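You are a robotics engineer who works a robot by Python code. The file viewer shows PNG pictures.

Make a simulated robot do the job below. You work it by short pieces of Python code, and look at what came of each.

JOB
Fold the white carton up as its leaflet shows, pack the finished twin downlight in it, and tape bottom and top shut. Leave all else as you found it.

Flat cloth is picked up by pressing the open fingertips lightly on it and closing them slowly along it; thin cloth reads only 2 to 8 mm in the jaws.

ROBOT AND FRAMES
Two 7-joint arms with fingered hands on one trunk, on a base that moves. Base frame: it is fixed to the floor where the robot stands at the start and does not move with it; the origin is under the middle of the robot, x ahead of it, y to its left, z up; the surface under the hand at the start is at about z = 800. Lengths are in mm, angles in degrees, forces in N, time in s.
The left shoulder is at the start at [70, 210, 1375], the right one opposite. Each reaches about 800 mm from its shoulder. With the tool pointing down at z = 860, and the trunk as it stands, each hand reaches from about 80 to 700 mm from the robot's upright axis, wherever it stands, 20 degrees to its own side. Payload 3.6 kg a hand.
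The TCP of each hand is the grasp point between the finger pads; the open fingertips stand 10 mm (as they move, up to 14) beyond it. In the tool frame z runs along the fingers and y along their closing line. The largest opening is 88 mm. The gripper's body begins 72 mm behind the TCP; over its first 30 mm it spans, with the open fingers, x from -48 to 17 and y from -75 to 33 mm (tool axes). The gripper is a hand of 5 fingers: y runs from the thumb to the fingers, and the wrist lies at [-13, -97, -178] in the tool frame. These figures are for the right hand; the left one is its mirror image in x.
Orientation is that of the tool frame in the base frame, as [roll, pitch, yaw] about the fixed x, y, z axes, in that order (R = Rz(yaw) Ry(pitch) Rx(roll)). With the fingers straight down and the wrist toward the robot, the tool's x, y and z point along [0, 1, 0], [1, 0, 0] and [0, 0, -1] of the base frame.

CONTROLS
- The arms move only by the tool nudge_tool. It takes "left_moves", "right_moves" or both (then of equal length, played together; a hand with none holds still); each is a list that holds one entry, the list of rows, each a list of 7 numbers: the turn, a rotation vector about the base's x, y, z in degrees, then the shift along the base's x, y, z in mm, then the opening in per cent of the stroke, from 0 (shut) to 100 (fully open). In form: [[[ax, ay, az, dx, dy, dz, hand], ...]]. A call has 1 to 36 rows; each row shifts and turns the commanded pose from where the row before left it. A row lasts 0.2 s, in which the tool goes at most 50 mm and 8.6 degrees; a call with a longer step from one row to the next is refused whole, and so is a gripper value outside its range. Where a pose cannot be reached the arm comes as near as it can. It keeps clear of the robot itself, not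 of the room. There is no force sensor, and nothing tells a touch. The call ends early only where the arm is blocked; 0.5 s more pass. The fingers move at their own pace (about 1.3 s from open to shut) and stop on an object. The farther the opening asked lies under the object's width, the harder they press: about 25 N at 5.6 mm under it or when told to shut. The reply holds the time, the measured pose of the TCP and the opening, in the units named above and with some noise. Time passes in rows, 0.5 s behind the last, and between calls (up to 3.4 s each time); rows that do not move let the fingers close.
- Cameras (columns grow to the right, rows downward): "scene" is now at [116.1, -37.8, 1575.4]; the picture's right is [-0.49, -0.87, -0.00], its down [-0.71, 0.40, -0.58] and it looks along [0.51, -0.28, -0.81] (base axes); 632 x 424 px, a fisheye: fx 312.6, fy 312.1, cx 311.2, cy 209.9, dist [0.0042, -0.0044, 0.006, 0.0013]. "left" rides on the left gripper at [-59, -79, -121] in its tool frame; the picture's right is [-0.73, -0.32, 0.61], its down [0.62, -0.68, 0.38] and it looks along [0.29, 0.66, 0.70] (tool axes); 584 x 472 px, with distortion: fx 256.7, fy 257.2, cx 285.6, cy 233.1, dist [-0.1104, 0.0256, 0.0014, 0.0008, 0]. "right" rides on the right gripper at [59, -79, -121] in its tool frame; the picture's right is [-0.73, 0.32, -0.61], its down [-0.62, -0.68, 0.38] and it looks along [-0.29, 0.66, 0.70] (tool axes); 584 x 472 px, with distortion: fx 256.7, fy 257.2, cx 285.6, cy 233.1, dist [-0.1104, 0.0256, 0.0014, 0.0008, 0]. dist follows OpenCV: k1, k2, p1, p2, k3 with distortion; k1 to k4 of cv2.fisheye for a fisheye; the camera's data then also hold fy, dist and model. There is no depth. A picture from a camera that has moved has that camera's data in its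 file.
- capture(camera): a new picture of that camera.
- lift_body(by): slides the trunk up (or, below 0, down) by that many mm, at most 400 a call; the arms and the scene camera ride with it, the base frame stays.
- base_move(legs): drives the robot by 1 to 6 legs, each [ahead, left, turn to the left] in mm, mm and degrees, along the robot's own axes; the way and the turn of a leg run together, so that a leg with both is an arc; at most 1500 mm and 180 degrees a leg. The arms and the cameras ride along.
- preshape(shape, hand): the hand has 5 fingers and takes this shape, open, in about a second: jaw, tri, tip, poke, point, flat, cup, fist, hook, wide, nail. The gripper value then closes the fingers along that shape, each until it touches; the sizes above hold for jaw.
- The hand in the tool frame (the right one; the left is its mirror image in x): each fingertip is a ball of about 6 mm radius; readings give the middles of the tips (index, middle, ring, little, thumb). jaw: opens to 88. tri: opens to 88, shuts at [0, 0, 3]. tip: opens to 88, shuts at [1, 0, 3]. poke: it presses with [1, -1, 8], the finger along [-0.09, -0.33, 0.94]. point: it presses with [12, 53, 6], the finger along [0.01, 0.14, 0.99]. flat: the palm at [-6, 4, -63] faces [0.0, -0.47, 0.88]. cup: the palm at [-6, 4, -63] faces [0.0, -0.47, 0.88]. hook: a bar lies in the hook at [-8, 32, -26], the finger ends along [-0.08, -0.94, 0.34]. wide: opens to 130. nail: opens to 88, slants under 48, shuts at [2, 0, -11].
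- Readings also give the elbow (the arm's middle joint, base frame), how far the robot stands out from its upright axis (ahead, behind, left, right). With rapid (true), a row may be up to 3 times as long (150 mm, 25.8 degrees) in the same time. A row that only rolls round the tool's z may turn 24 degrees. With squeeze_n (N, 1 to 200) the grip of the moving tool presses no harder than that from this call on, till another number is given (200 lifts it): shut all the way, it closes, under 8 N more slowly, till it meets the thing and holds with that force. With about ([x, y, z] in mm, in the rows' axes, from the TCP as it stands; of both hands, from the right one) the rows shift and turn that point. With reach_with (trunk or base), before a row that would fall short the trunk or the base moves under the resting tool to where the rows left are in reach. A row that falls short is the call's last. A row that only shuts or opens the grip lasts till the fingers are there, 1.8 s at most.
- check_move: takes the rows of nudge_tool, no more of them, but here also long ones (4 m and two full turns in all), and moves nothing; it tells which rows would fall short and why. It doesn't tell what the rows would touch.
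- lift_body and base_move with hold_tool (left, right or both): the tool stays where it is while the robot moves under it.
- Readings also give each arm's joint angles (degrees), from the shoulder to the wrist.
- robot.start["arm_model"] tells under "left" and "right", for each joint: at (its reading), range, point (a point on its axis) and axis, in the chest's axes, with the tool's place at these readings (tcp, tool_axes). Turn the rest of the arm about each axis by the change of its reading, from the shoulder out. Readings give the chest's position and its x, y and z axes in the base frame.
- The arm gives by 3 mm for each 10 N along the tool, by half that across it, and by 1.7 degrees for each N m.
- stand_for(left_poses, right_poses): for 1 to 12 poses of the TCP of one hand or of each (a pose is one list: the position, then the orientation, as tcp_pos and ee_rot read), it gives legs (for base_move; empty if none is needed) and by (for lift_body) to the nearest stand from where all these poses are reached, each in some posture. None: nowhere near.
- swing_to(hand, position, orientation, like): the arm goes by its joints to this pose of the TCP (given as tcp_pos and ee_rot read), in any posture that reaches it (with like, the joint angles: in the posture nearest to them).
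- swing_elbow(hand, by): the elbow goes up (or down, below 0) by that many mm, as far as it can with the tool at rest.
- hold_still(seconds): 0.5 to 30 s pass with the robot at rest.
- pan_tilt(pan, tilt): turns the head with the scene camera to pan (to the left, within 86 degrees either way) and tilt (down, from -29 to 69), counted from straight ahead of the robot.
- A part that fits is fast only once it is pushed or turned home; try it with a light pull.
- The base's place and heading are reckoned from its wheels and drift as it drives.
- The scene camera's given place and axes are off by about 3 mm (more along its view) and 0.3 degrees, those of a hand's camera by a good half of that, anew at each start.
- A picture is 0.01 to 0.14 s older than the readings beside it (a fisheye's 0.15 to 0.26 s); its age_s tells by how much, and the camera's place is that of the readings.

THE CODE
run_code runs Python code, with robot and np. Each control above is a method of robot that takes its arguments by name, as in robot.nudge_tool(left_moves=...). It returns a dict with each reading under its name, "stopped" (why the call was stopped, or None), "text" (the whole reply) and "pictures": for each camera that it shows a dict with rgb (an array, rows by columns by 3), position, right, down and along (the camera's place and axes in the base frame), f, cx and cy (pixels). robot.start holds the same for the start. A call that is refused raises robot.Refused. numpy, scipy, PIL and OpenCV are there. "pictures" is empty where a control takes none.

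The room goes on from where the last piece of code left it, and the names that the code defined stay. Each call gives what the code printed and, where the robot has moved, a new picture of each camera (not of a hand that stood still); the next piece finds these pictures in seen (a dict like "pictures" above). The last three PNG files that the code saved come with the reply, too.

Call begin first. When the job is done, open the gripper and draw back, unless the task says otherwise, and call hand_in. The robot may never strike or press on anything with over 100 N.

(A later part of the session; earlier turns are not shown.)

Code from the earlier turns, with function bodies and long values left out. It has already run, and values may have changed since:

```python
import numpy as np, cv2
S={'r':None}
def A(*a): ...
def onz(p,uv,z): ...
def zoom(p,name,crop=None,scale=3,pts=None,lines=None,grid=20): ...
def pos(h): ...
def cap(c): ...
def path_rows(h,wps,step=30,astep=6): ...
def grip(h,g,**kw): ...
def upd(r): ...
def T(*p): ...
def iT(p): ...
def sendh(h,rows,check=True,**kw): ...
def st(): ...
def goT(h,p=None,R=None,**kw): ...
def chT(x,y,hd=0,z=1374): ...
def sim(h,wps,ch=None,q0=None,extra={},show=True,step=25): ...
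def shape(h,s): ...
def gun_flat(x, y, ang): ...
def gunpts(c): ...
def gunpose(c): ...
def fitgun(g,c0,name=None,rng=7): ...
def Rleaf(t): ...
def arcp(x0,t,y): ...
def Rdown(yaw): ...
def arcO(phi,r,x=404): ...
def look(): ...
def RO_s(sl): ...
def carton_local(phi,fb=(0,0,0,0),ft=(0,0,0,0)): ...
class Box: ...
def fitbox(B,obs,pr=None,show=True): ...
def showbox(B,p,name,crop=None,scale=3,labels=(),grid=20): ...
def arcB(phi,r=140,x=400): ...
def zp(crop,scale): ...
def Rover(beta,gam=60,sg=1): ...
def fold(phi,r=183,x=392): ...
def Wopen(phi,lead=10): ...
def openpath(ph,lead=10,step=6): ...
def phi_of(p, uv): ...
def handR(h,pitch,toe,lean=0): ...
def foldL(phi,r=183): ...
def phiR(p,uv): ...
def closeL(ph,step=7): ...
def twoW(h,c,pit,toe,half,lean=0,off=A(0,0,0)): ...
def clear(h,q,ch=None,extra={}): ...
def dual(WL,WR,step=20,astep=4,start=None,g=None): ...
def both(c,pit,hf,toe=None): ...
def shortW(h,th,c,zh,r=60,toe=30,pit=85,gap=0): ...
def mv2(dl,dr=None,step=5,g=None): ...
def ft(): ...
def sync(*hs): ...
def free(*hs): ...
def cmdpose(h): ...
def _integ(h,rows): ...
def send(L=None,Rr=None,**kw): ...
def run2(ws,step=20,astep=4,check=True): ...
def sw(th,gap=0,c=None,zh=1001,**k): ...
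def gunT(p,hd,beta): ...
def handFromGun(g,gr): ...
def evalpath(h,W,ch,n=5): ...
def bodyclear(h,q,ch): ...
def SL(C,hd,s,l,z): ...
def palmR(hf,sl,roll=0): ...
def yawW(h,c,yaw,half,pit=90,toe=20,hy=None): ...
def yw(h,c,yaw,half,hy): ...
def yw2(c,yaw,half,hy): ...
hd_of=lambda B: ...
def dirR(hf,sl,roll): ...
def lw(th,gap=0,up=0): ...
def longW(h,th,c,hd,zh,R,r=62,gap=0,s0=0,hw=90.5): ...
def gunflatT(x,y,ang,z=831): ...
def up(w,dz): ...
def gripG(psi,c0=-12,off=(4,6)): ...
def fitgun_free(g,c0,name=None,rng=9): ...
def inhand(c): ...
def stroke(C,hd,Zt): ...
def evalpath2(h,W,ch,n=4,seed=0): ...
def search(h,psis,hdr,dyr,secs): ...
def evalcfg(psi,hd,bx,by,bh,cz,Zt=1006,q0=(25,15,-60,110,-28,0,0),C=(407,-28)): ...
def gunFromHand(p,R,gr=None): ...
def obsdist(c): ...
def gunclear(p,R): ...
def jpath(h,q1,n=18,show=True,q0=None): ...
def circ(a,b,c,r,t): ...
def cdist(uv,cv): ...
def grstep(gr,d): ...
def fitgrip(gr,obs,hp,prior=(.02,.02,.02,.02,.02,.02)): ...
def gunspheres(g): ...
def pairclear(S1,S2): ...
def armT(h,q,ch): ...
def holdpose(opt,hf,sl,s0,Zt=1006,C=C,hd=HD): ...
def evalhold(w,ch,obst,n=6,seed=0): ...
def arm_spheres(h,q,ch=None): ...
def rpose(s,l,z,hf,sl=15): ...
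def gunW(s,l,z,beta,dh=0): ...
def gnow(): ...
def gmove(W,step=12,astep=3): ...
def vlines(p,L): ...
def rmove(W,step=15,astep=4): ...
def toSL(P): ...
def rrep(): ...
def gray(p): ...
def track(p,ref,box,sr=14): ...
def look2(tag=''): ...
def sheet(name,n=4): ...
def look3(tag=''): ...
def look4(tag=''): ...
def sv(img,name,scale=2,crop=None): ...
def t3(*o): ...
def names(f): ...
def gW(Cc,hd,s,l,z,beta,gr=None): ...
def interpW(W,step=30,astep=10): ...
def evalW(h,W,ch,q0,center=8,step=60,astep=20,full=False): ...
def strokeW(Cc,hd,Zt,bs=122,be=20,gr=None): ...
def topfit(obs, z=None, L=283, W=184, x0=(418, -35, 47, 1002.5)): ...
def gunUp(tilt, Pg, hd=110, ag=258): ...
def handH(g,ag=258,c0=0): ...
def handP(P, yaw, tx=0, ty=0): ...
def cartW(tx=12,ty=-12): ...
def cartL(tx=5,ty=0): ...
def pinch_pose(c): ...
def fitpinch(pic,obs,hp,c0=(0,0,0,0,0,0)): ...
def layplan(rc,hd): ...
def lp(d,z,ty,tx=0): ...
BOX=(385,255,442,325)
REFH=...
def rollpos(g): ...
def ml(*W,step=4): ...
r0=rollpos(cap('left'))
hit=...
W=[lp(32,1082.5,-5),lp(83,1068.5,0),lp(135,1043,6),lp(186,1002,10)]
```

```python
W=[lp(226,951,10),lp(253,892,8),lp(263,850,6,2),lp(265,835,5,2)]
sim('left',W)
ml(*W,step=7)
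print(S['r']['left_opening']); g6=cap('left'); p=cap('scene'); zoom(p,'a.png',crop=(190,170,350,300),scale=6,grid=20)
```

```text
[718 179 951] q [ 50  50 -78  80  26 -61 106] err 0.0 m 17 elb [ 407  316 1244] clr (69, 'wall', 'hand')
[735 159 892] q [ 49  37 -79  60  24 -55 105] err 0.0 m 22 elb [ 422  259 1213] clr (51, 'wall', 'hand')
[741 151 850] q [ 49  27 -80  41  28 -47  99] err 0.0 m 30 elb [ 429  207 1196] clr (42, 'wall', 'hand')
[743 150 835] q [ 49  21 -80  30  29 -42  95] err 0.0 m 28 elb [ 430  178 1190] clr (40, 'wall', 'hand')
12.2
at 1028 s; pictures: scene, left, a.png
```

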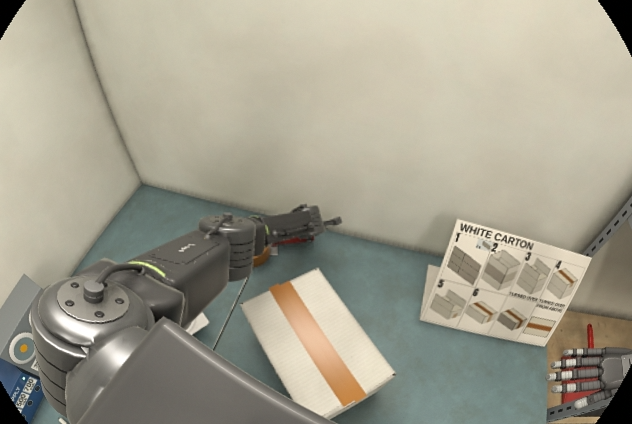

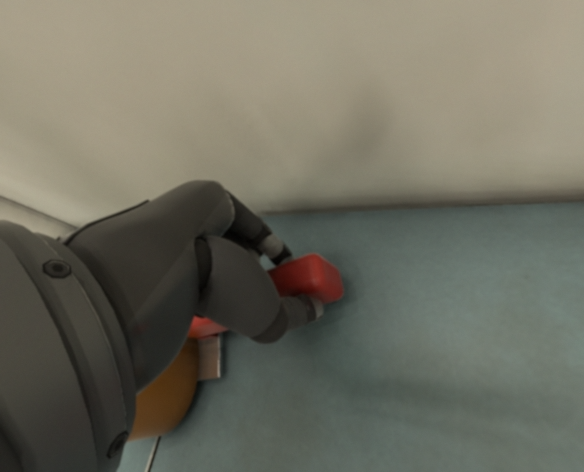

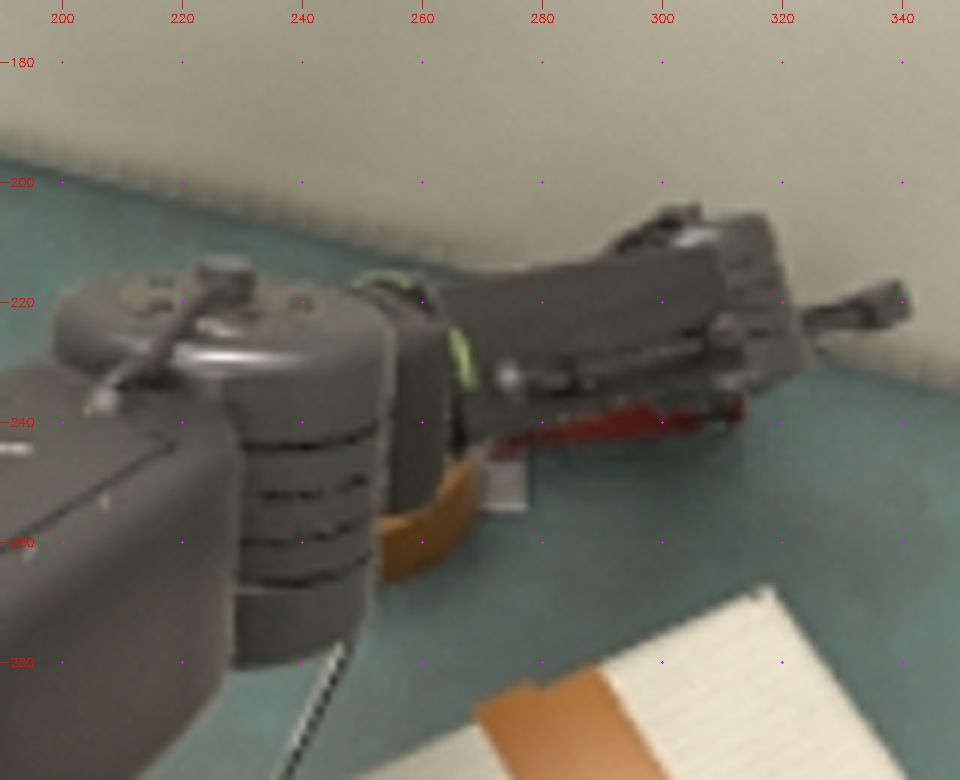

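```python
ml(lp(265,832,5,2),step=3)
grip('left',50); 
ml(lp(265,900,5,2),step=12); free('left')
W=[handP((690,260,1000),10,0,10),handP((600,340,1000),-25,0,0)]
sim('left',W)
for w in W: goT('left',*w)
g=cap('left'); p=cap('scene'); st()
zoom(g,'a.png',crop=(284,60,584,400),scale=3,grid=20)
```

```text
[ 690  260 1000] q [ 54  72 -82  88  46 -33  67] err 0.0 m 25 elb [ 352  395 1308] clr (47, 'wall', 'hand')
[ 600  340 1000] q [ 54  88 -91  92 103 -17 -22] err 0.0 m 52 elb [ 288  433 1354] clr (94, 'wall', 'hand')
left T [ 601.   339.5 1002.5] z [-0.  0. -1.] y [ 0.91 -0.42 -0.  ] open 44.2 tip q [ 52  88 -89  92 104 -17 -22] elbT [ 287.  432. 1355.]
right T [ 316.9 -434.9 1169.3] z [ 0.01  0.14 -0.99] y [0.03 0.99 0.14] open 0.1 flat q [ 80  95 -89 116 132 -76 -89] elbT [  38. -570. 1379.]
baseT [ 77.21 -51.29] hd -12.2 chest z 1380.0 t 1036.1
at 1036 s; pictures: scene, left, a.png
```

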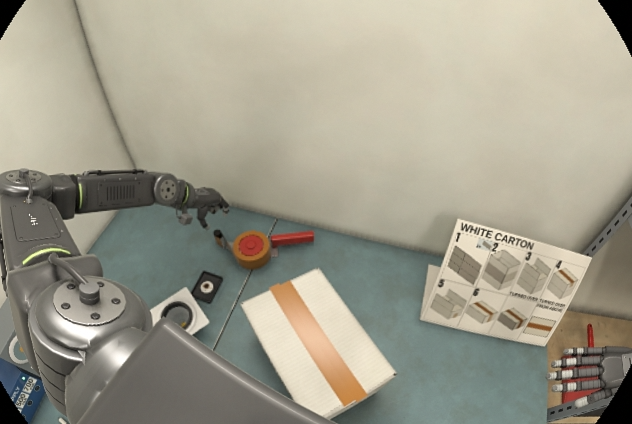

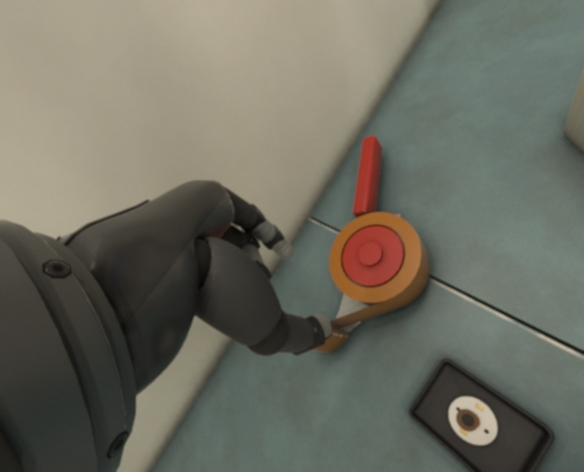

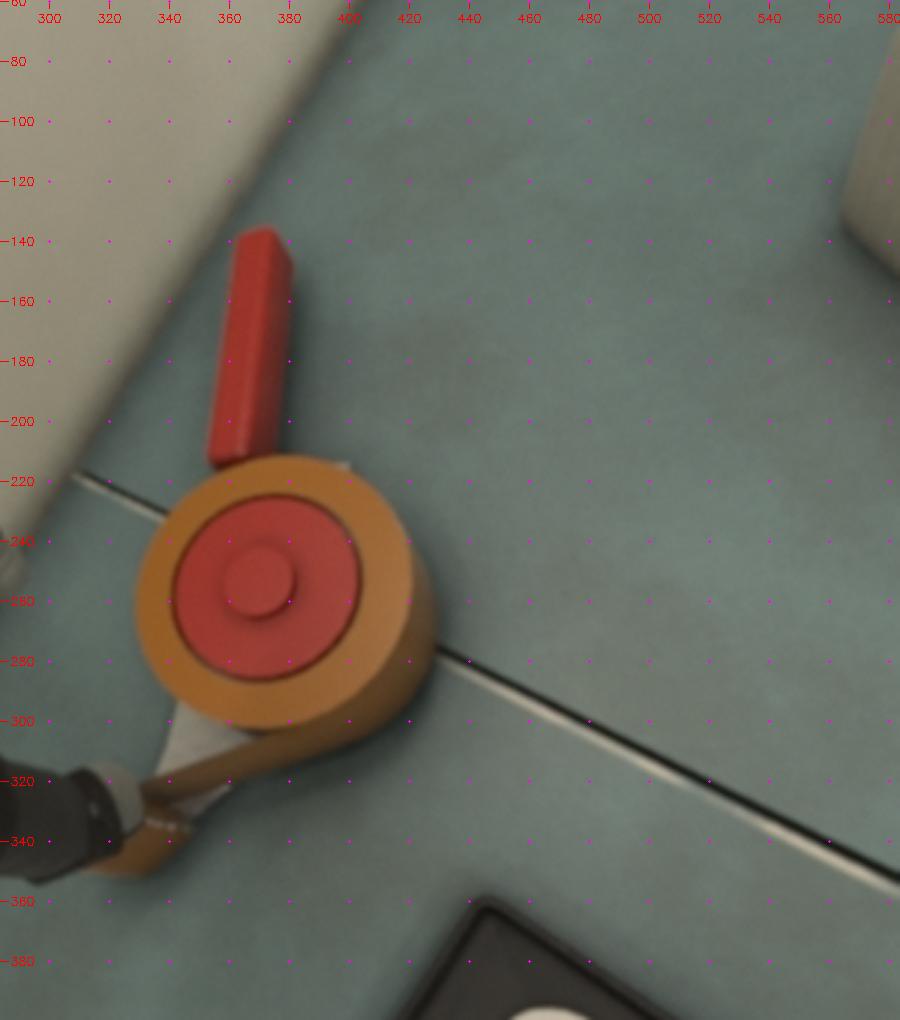

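```python
gA=g
w=handP((640,440,930),-25,0,0)
sim('left',[w]); goT('left',*w)
g=cap('left'); zoom(g,'a.png',crop=(300,120,540,380),scale=4,grid=20)
c=fitgun(gA,A(622,262,-50,855,0,0) if False else A(622,262,-50),name='b.png') if False else None
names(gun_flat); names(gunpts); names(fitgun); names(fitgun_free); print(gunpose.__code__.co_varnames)
```

```text
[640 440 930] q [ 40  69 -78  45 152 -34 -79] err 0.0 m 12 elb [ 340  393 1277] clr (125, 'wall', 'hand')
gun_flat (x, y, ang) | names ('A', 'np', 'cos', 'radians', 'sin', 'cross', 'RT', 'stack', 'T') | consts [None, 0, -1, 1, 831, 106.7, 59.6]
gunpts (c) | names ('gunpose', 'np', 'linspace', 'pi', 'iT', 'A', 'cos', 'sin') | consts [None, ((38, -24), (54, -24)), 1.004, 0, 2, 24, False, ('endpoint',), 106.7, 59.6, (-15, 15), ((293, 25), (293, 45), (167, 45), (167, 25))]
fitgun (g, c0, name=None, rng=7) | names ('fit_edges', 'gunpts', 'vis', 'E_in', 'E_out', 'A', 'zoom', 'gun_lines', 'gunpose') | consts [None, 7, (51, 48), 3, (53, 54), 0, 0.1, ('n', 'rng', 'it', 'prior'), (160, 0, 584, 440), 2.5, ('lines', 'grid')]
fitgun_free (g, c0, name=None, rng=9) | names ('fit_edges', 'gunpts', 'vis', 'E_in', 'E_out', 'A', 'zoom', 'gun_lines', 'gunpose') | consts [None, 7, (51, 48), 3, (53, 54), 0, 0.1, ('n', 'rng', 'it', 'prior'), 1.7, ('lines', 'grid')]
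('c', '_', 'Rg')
at 1038 s; pictures: scene, left, a.png
```

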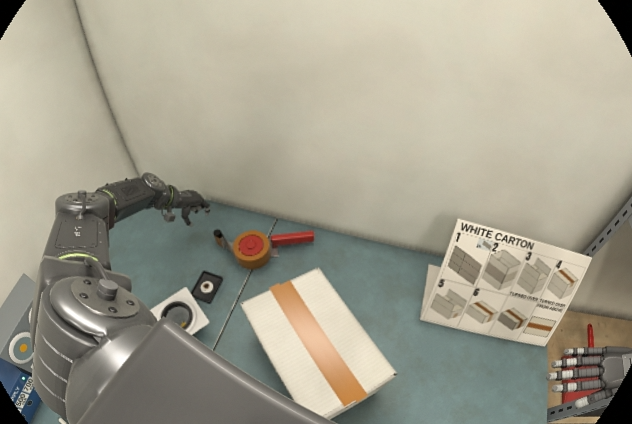

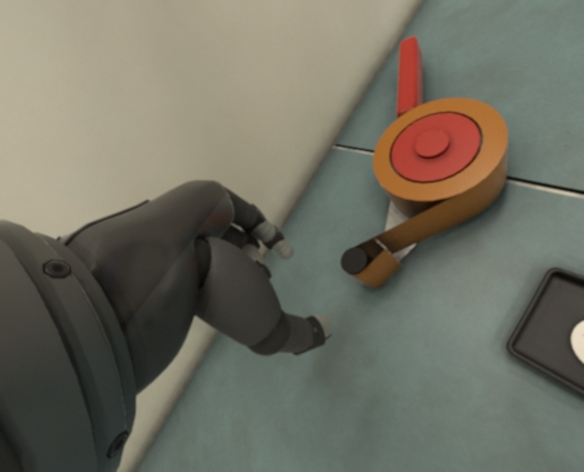

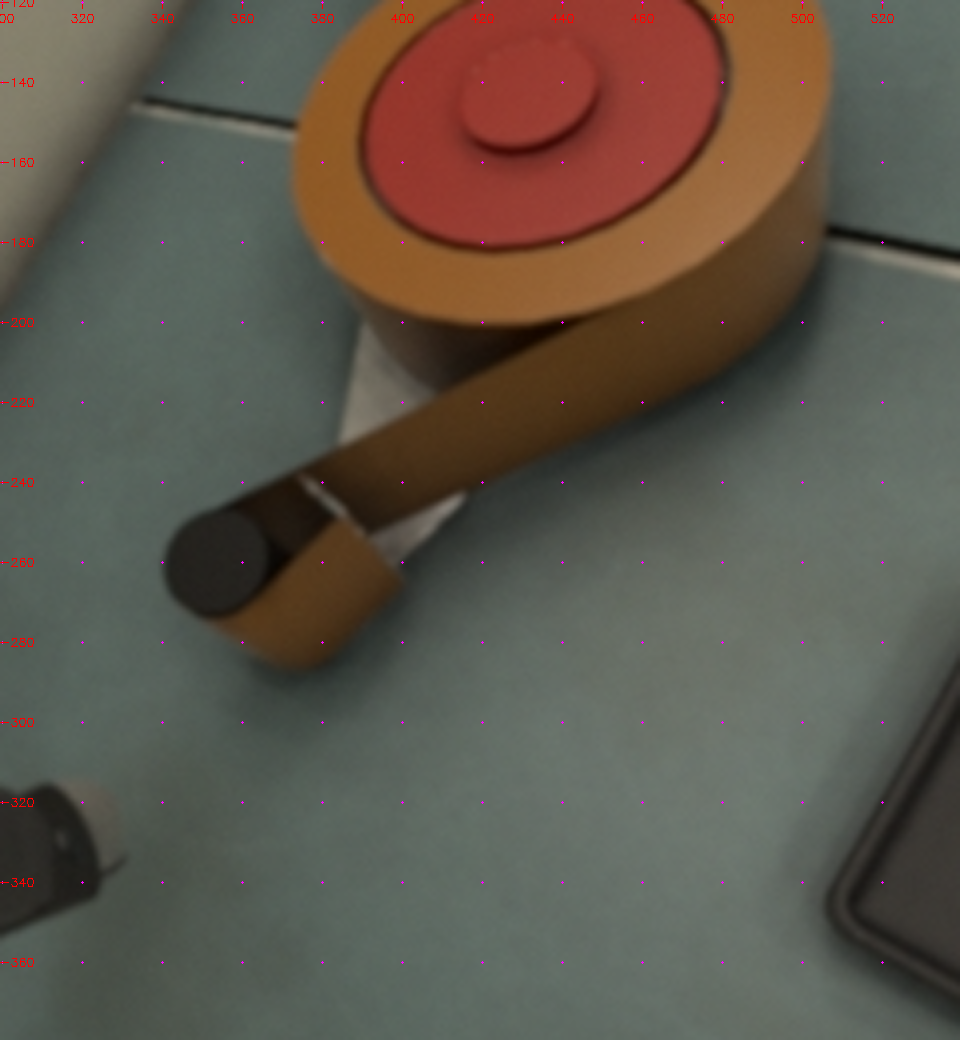

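```python
h0=iT(onz(gA,(370,253),858)); e0=iT(onz(gA,(368,137),847)); print(h0,e0)
print(gunpose(A(620,260,-50,0,0,0))[0], gunpose(A(620,260,-50,0,0,1))[0],gunpose(A(620,260,-50,1,0,0))[0])
cA=fitgun_free(gA,A(h0[0],h0[1],-51,0,0,0),name='a.png'); print(cA)
cB=fitgun_free(g,cA,name='b.png'); print(cB)
```

```text
[646.2 284.5 858. ] [749.19 128.03 847.  ]
[573.73 190.94 -50.  ] [573.72 190.93 -48.96] [572.29 189.36 -50.  ]
fit [646.2 284.5 -51.    0.    0.    0. ] med res 0.0 6
[646.2 284.5 -51.    0.    0.    0. ]
fit [646.2 284.5 -51.    0.    0.    0. ] med res 0.0 6
[646.2 284.5 -51.    0.    0.    0. ]
at 1038 s; pictures: a.png, b.png
```

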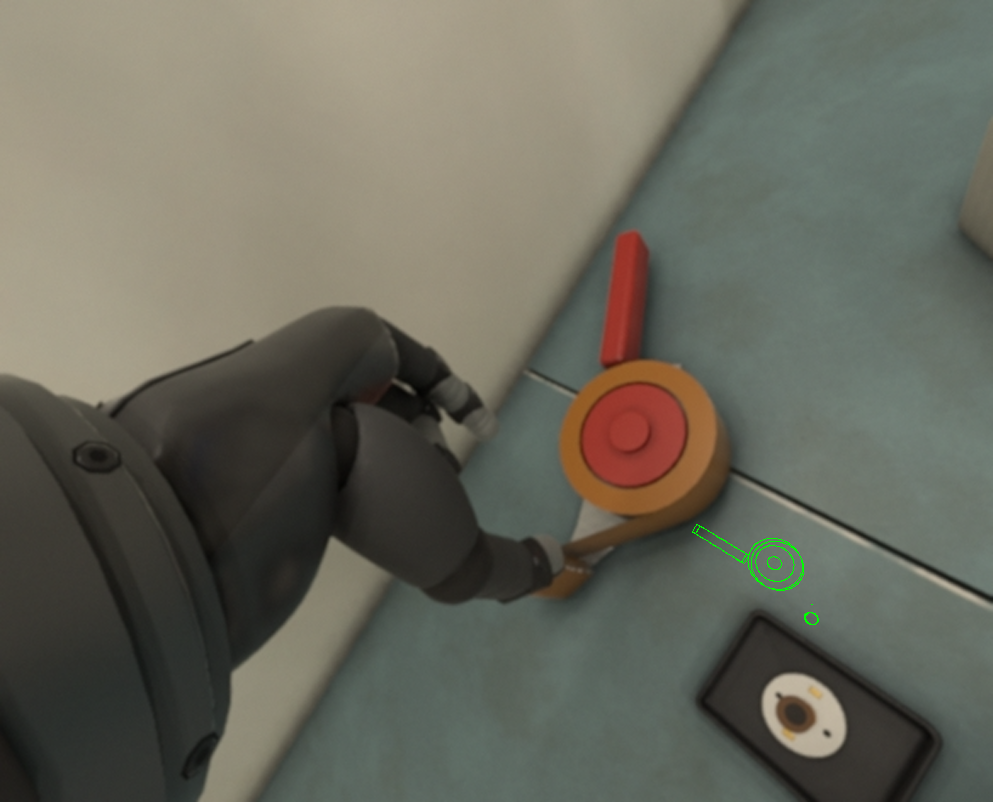

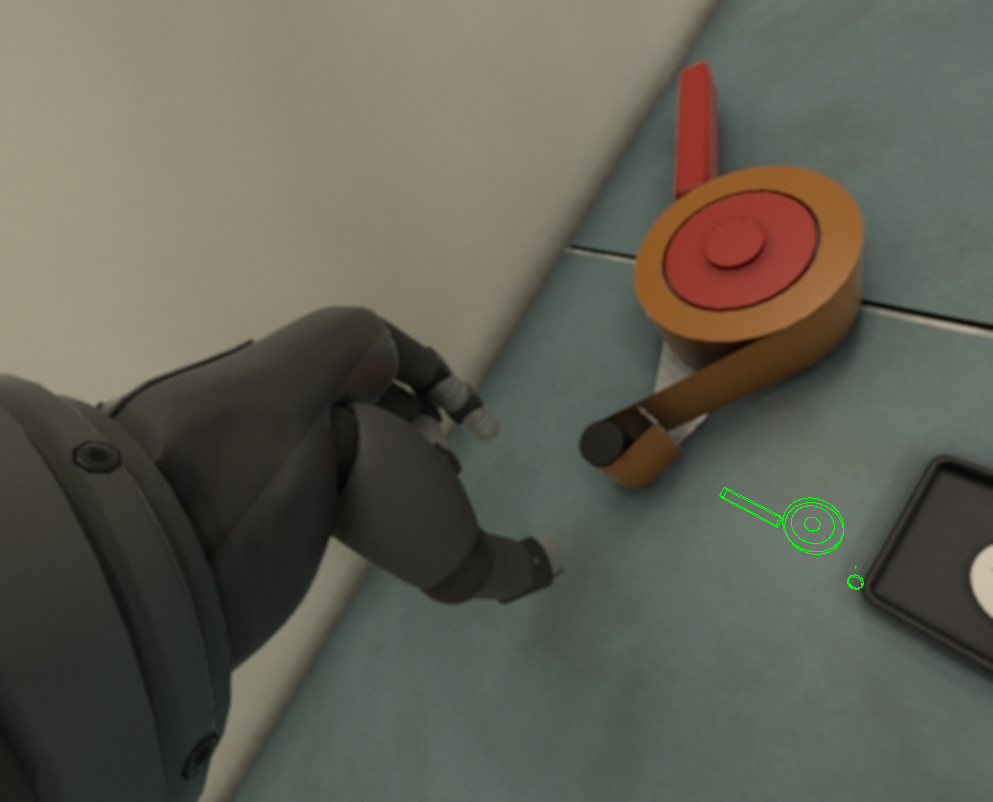

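```python
cA=fitgun_free(gA,A(h0[0],h0[1],831,-64,0,0),name='a.png')
cB=fitgun_free(g,cA,name='b.png')
gg=gunflatT(cB[0],cB[1],cB[3]); w=handFromGun(gg,gripG(70,-4,(4,3)))
for cfg in ((77,-51,-12,1300),(77,-10,-12,1300),(77,-10,-25,1300),(77,-10,-35,1300),(77,-10,-35,1350),(77,-10,-45,1330)):
    ch=chT(*cfg)
    r=evalW('left',[w,up(w,120)],ch,(56,61,-100,51,-40,70,48),full=True,step=150)
    print('   roll',cfg,[(round(k[1],1),round(k[2])) for k in r],np.round(r[0][0]).astype(int),[k for k in clear('left',r[0][0],ch) if k[1] not in('table','tableL')][:1])
```

```text
fit [648.3 284.3 828.7 -64.3  -0.1   0.9] med res 0.08 72
fit [646.8 284.9 830.3 -64.3  -0.5   0.2] med res 0.07 72
   roll (77, -51, -12, 1300) [(np.float64(34.3), 2), (np.float64(22.3), 2)] [  70   37 -141   23  -12   79   24] [(75, 'wall', 'hand')]
   roll (77, -10, -12, 1300) [(np.float64(23.1), 2), (np.float64(13.7), 2)] [  70   33 -145   23   -9   79   27] [(69, 'wall', 'hand')]
   roll (77, -10, -25, 1300) [(np.float64(8.3), 2), (np.float64(5.6), 2)] [  67   49 -145   29   -5   79   22] [(51, 'wall', 'hand')]
   roll (77, -10, -35, 1300) [(np.float64(2.5), 2), (np.float64(10.4), 2)] [  61   61 -144   32    0   79   17] [(44, 'wall', 'hand')]
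   roll (77, -10, -35, 1350) [(np.float64(14.4), 2), (np.float64(0.0), 2)] [  46   54 -131   19    0   79   16] [(57, 'wall', 'hand')]
   roll (77, -10, -45, 1330) [(np.float64(7.7), 2), (np.float64(0.0), 2)] [  33   67 -117   26    0   79   13] [(49, 'wall', 'hand')]
at 1038 s; pictures: a.png, b.png
```

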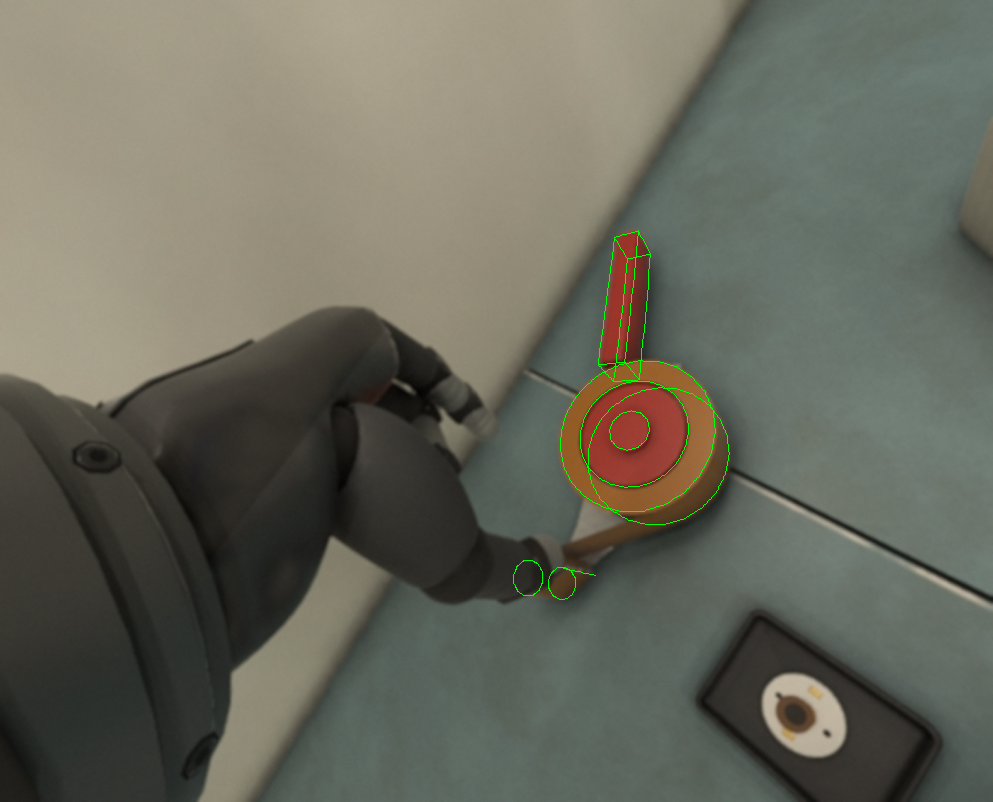

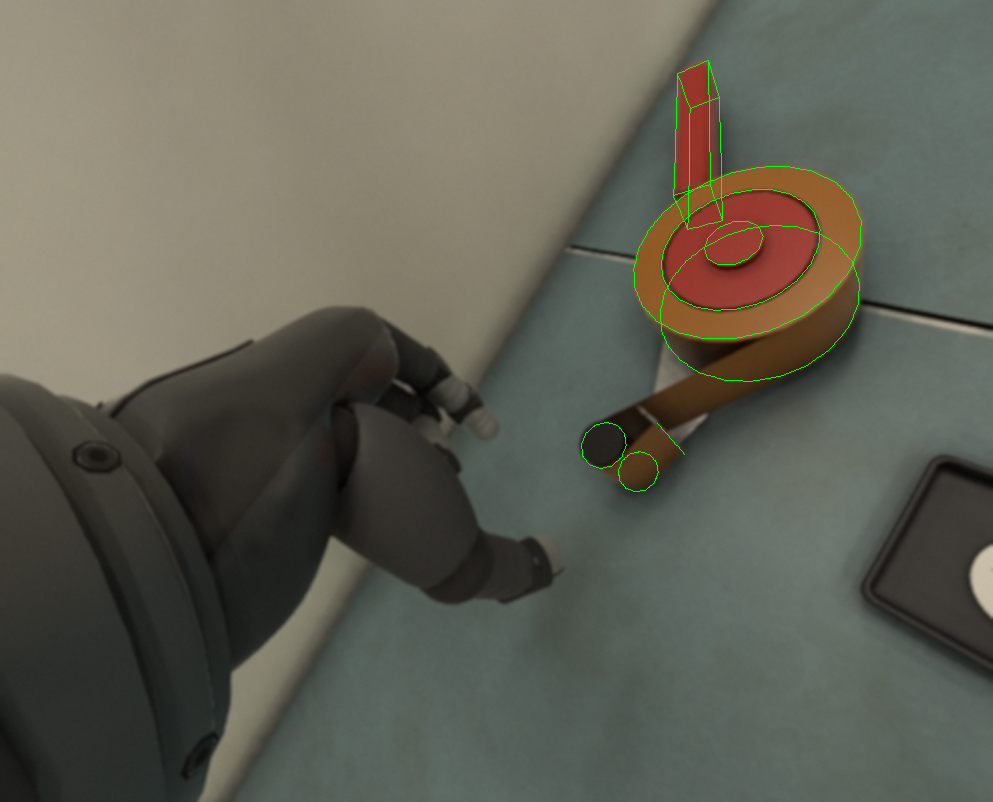

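```python
gg=gunflatT(647,284.8,-64.3,830.3); g2_=gunflatT(622,275,-39,830.3)
gr282=gripG(282,-4,(4,3)); print(gr282)
w=handFromGun(gg,gr282); w2=handFromGun(g2_,gr282)
W=[handP((620,360,1000),-15),up(w,110),w,up(w,12),up(w2,12),w2]
sim('left',W)
goT('left',*W[0]); shape('left','wide'); goT('left',*W[1]); 
g=cap('left'); cB=fitgun_free(g,A(647,284.8,830.3,-64.3,0,0),name='b.png'); st()
```

```text
(array([109.99,  63.37,  -4.  ]), array([[-0.98,  0.21,  0.  ],
       [-0.21, -0.98,  0.  ],
       [ 0.  ,  0.  ,  1.  ]]))
[ 620  360 1000] q [ 56  86 -92  88  87 -17   1] err 0.0 m 21 elb [ 295  432 1349] clr (130, 'wall', 'hand')
[645 280 944] q [ 47  70 -85  92  27 -41  84] err 0.0 m 40 elb [ 345  395 1292] clr (121, 'carton', 'cam')
[645 280 834] q [ 38  55 -85  68  15 -30  93] err 0.0 m 42 elb [ 363  347 1225] clr (59, 'tableL', 'hand')
[645 280 846] q [ 39  57 -85  71  16 -31  92] err 0.0 m 50 elb [ 361  354 1233] clr (71, 'tableL', 'hand')
[622 270 846] q [ 36  54 -80  77  17 -55 110] err 0.0 m 26 elb [ 360  344 1218] clr (62, 'carton', 'hand')
[622 270 834] q [ 35  53 -80  74  16 -53 111] err 0.0 m 28 elb [ 360  338 1211] clr (59, 'tableL', 'hand')
fit [646.4 287.1 830.8 -63.6  -2.    0.7] med res 0.15 71
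left T [643.7 280.1 944.7] z [ 0. -0. -1.] y [0.97 0.24 0.  ] open 129.7 wide q [ 44  71 -80  92  26 -42  84] elbT [ 339.  395. 1290.]
right T [ 317.1 -436.  1170.7] z [ 0.01  0.14 -0.99] y [0.03 0.99 0.14] open 0.1 flat q [ 80  95 -89 116 132 -76 -89] elbT [  37. -570. 1378.]
baseT [ 77.21 -51.29] hd -12.2 chest z 1378.6 t 1041.7
at 1042 s; pictures: scene, left, b.png
```

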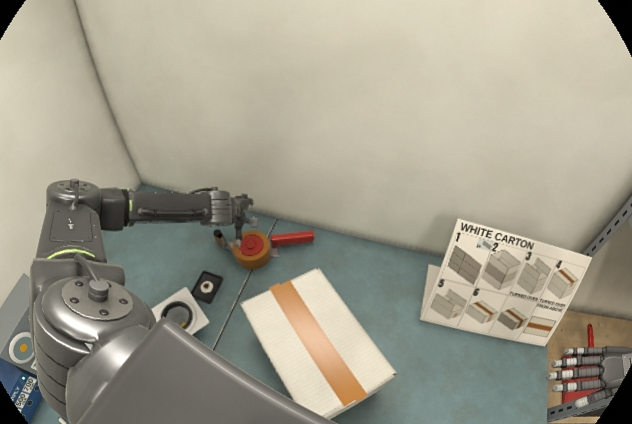

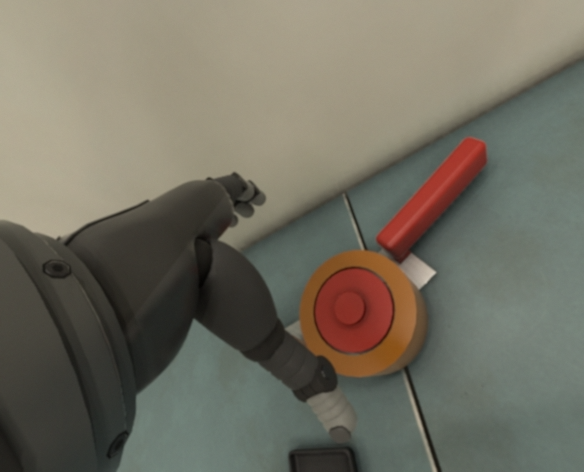

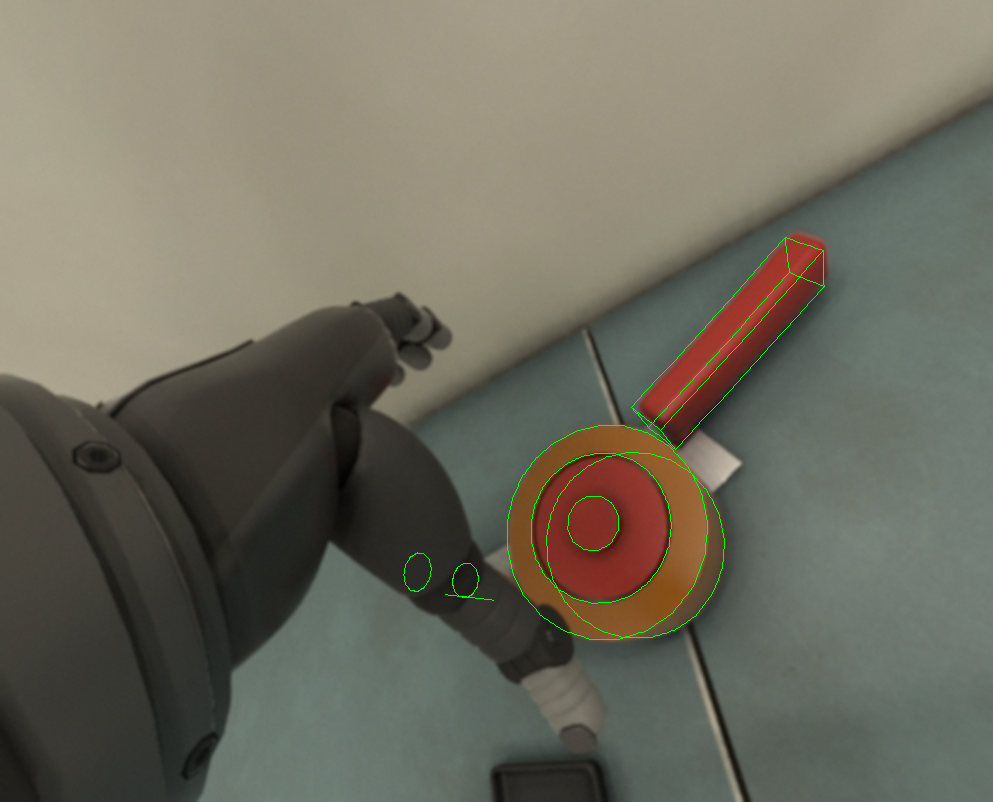

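```python
gg=gunflatT(646.7,286,-64,830.3); w=handFromGun(gg,gr282)
sync('left')
goT('left',*up(w,40),step=20); goT('left',*w,step=10)
grip('left',0)
for i in range(3): upd(robot.hold_still(seconds=1.0)); print(S['r']['left_opening'],end=' ')
print(np.round(S['r']['left_fingertips']))
goT('left',*up(w,22),step=5)
print(S['r']['left_opening'])
```

```text
117.8 118.1 118.1 [[ -5.  63.  -6.]
 [  9.  60.  -2.]
 [ 23.  58.  -5.]
 [ 36.  53. -19.]
 [  0. -70. -12.]]
89.5
at 1051 s; pictures: scene, left
```

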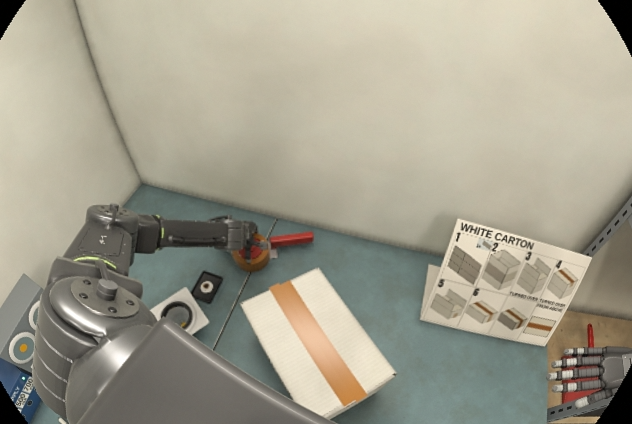

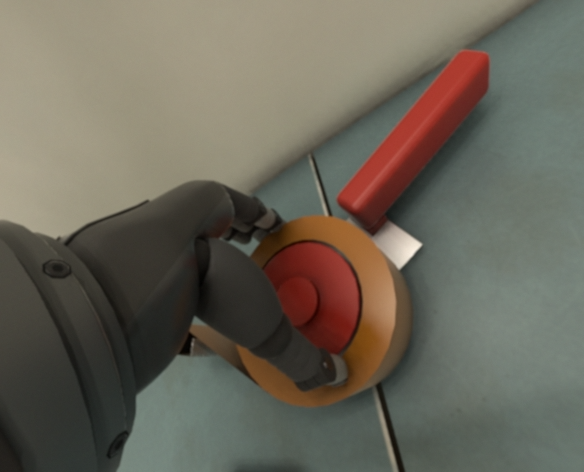

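```python
grip('left',100); goT('left',*up(w,70),step=15)
g=cap('left'); cB=fitgun_free(g,A(646.7,286,830.3,-64,0,0),name='b.png')
gg=gunflatT(cB[0],cB[1],cB[3],830.3); gr282=gripG(282,-4,(4,-1)); w=handFromGun(gg,gr282)
goT('left',*up(w,40),step=20); goT('left',*w,step=10); print(np.round(S['r']['left_fingertips']))
g=cap('left'); zoom(g,'a.png',crop=(180,130,480,460),scale=3,grid=20)
grip('left',0)
for i in range(3): upd(robot.hold_still(seconds=1.0)); print(S['r']['left_opening'],end=' ')
print(np.round(S['r']['left_fingertips']),iT(pos('left'))-w[0])
```

```text
fit [636.2 284.2 831.9 -61.5  -2.4  -0.1] med res 0.22 71
[[ -5.  70. -13.]
 [  8.  71. -12.]
 [ 24.  71. -14.]
 [ 38.  66. -32.]
 [ -1. -71. -13.]]
115.7 115.9 115.9 [[ -5.  59.  -4.]
 [  9.  56.  -1.]
 [ 22.  56.  -2.]
 [ 36.  51. -18.]
 [ -1. -69. -11.]] [0.6  2.05 1.7 ]
at 1060 s; pictures: scene, left, b.png, a.png
```

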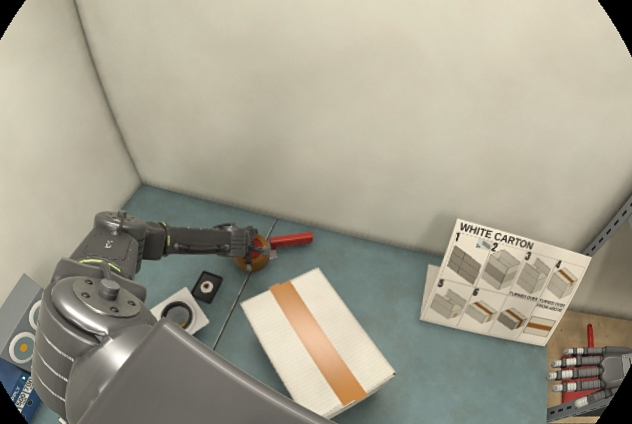

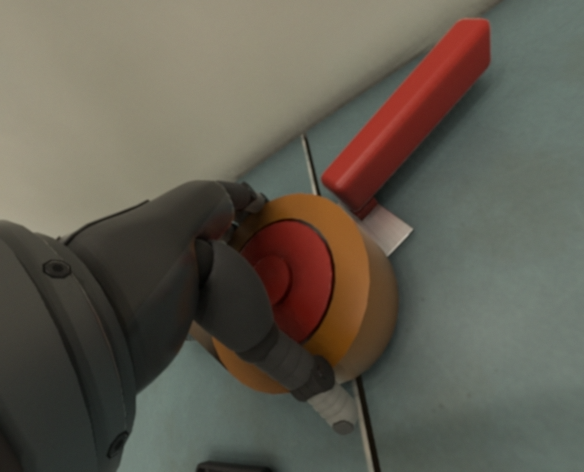

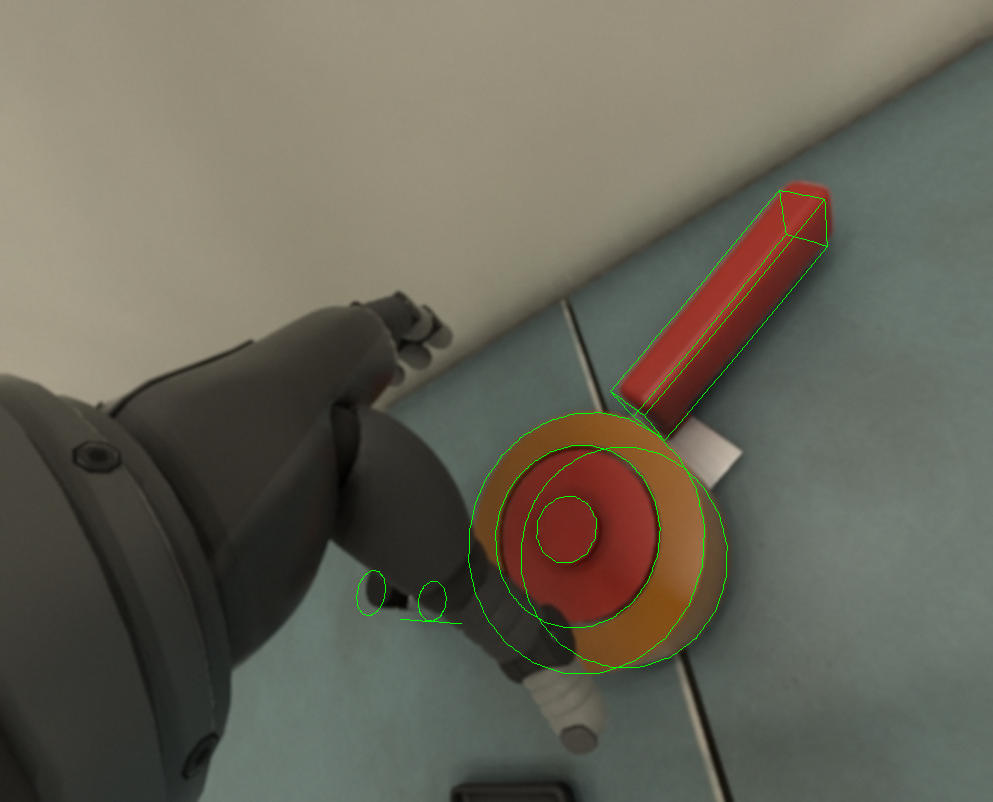

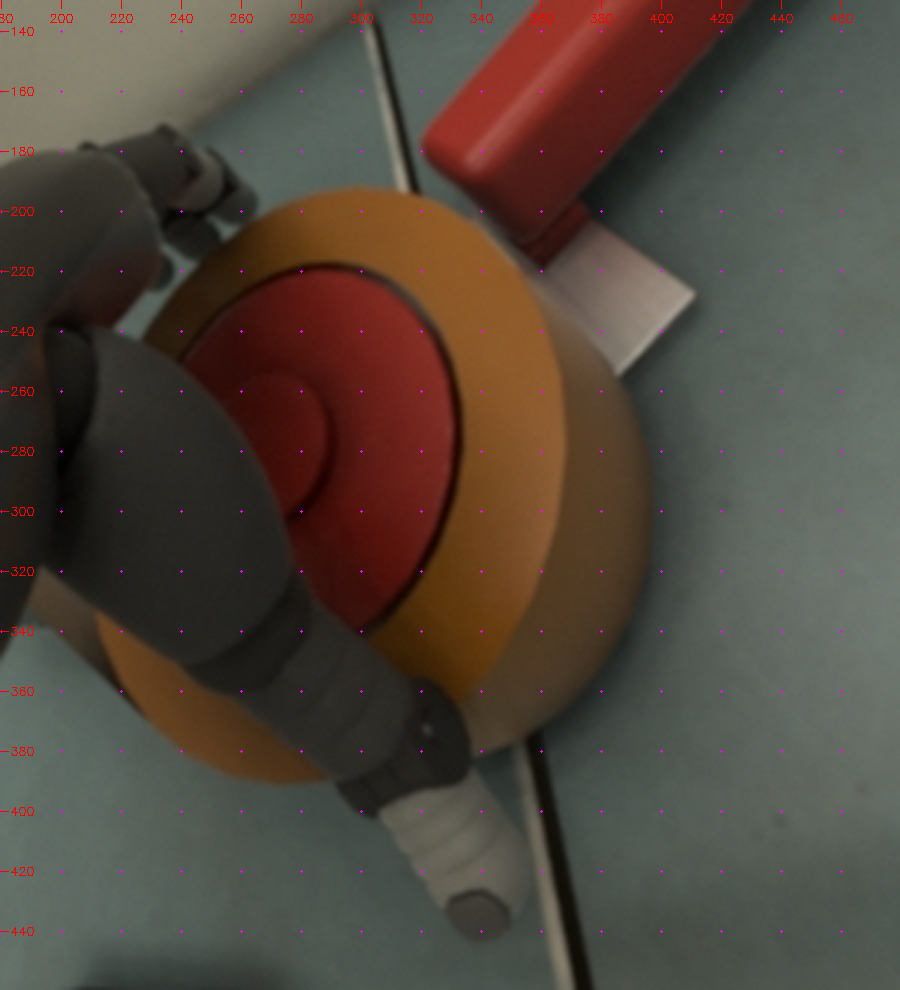

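```python
for dz in (2,4,6,8,10):
    goT('left',*up(w,dz),step=3); upd(robot.hold_still(seconds=1.5))
    ft_=np.array(S['r']['left_fingertips']); print(dz,S['r']['left_opening'],np.round(ft_[[0,1,2,4]][:,1:]).tolist(),np.round(iT(pos('left'))-w[0],1))
    if S['r']['left_opening']<104: break
g=cap('left'); zoom(g,'a.png',crop=(180,130,480,460),scale=3,grid=20)
```

```text
2 115.9 [[59.0, -4.0], [56.0, 0.0], [56.0, -2.0], [-68.0, -11.0]] [1.3 0.2 1.5]
4 112.0 [[58.0, -3.0], [55.0, -0.0], [54.0, -2.0], [-67.0, -9.0]] [1.6 0.9 3.1]
6 102.5 [[56.0, -2.0], [55.0, 1.0], [53.0, -1.0], [-61.0, -4.0]] [0.6 1.4 6.5]
at 1066 s; pictures: scene, left, a.png
```

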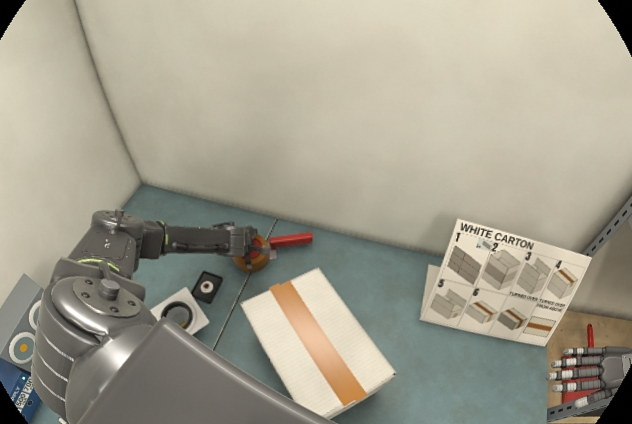

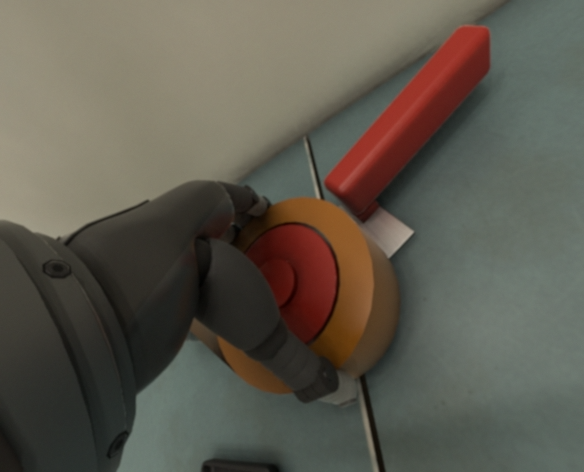

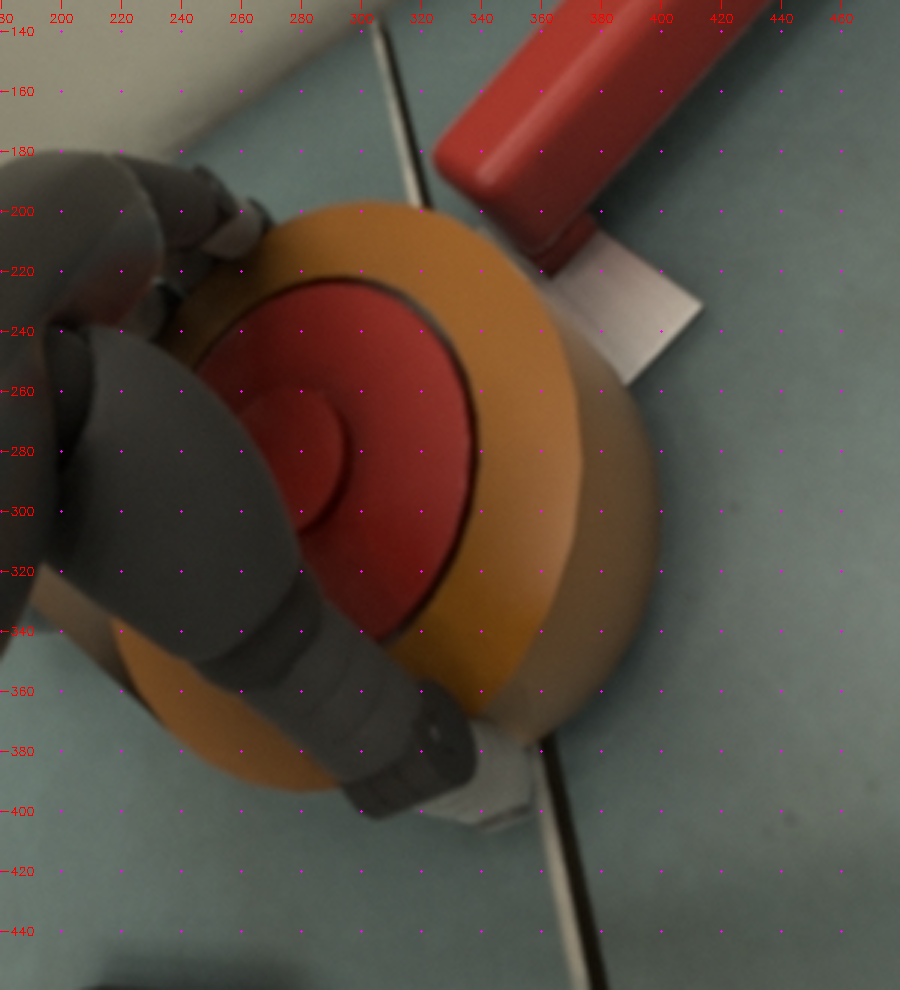

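```python
gr282=gripG(282,-10,(4,-1)); w=handFromGun(gg,gr282); w2=handFromGun(gunflatT(622,275,-39,830.3),gr282)
upd(robot.hold_still(seconds=1.5)); print(S['r']['left_opening'])
goT('left',*up(w,20),step=3); print(S['r']['left_opening'])
g=cap('left'); cB=fitgun_free(g,A(636,284,848,-61.5,0,0),name='b.png')
if S['r']['left_opening']>95 and cB[2]>838:
    goT('left',*up(w2,20),step=6,astep=2); goT('left',*up(w2,1),step=3); print(S['r']['left_opening'])
    grip('left',100); goT('left',*up(w2,100),step=15); free('left')
    g=cap('left'); cB=fitgun_free(g,A(622,275,830.3,-39,0,0),name='a.png')
```

```text
100.4
98.4
fit [633.3 285.1 850.9 -60.3  -2.7   3.3] med res 0.29 72
98.3
fit [621.2 274.3 833.  -39.   -2.4  -0. ] med res 0.19 70
at 1077 s; pictures: scene, left, b.png, a.png
```

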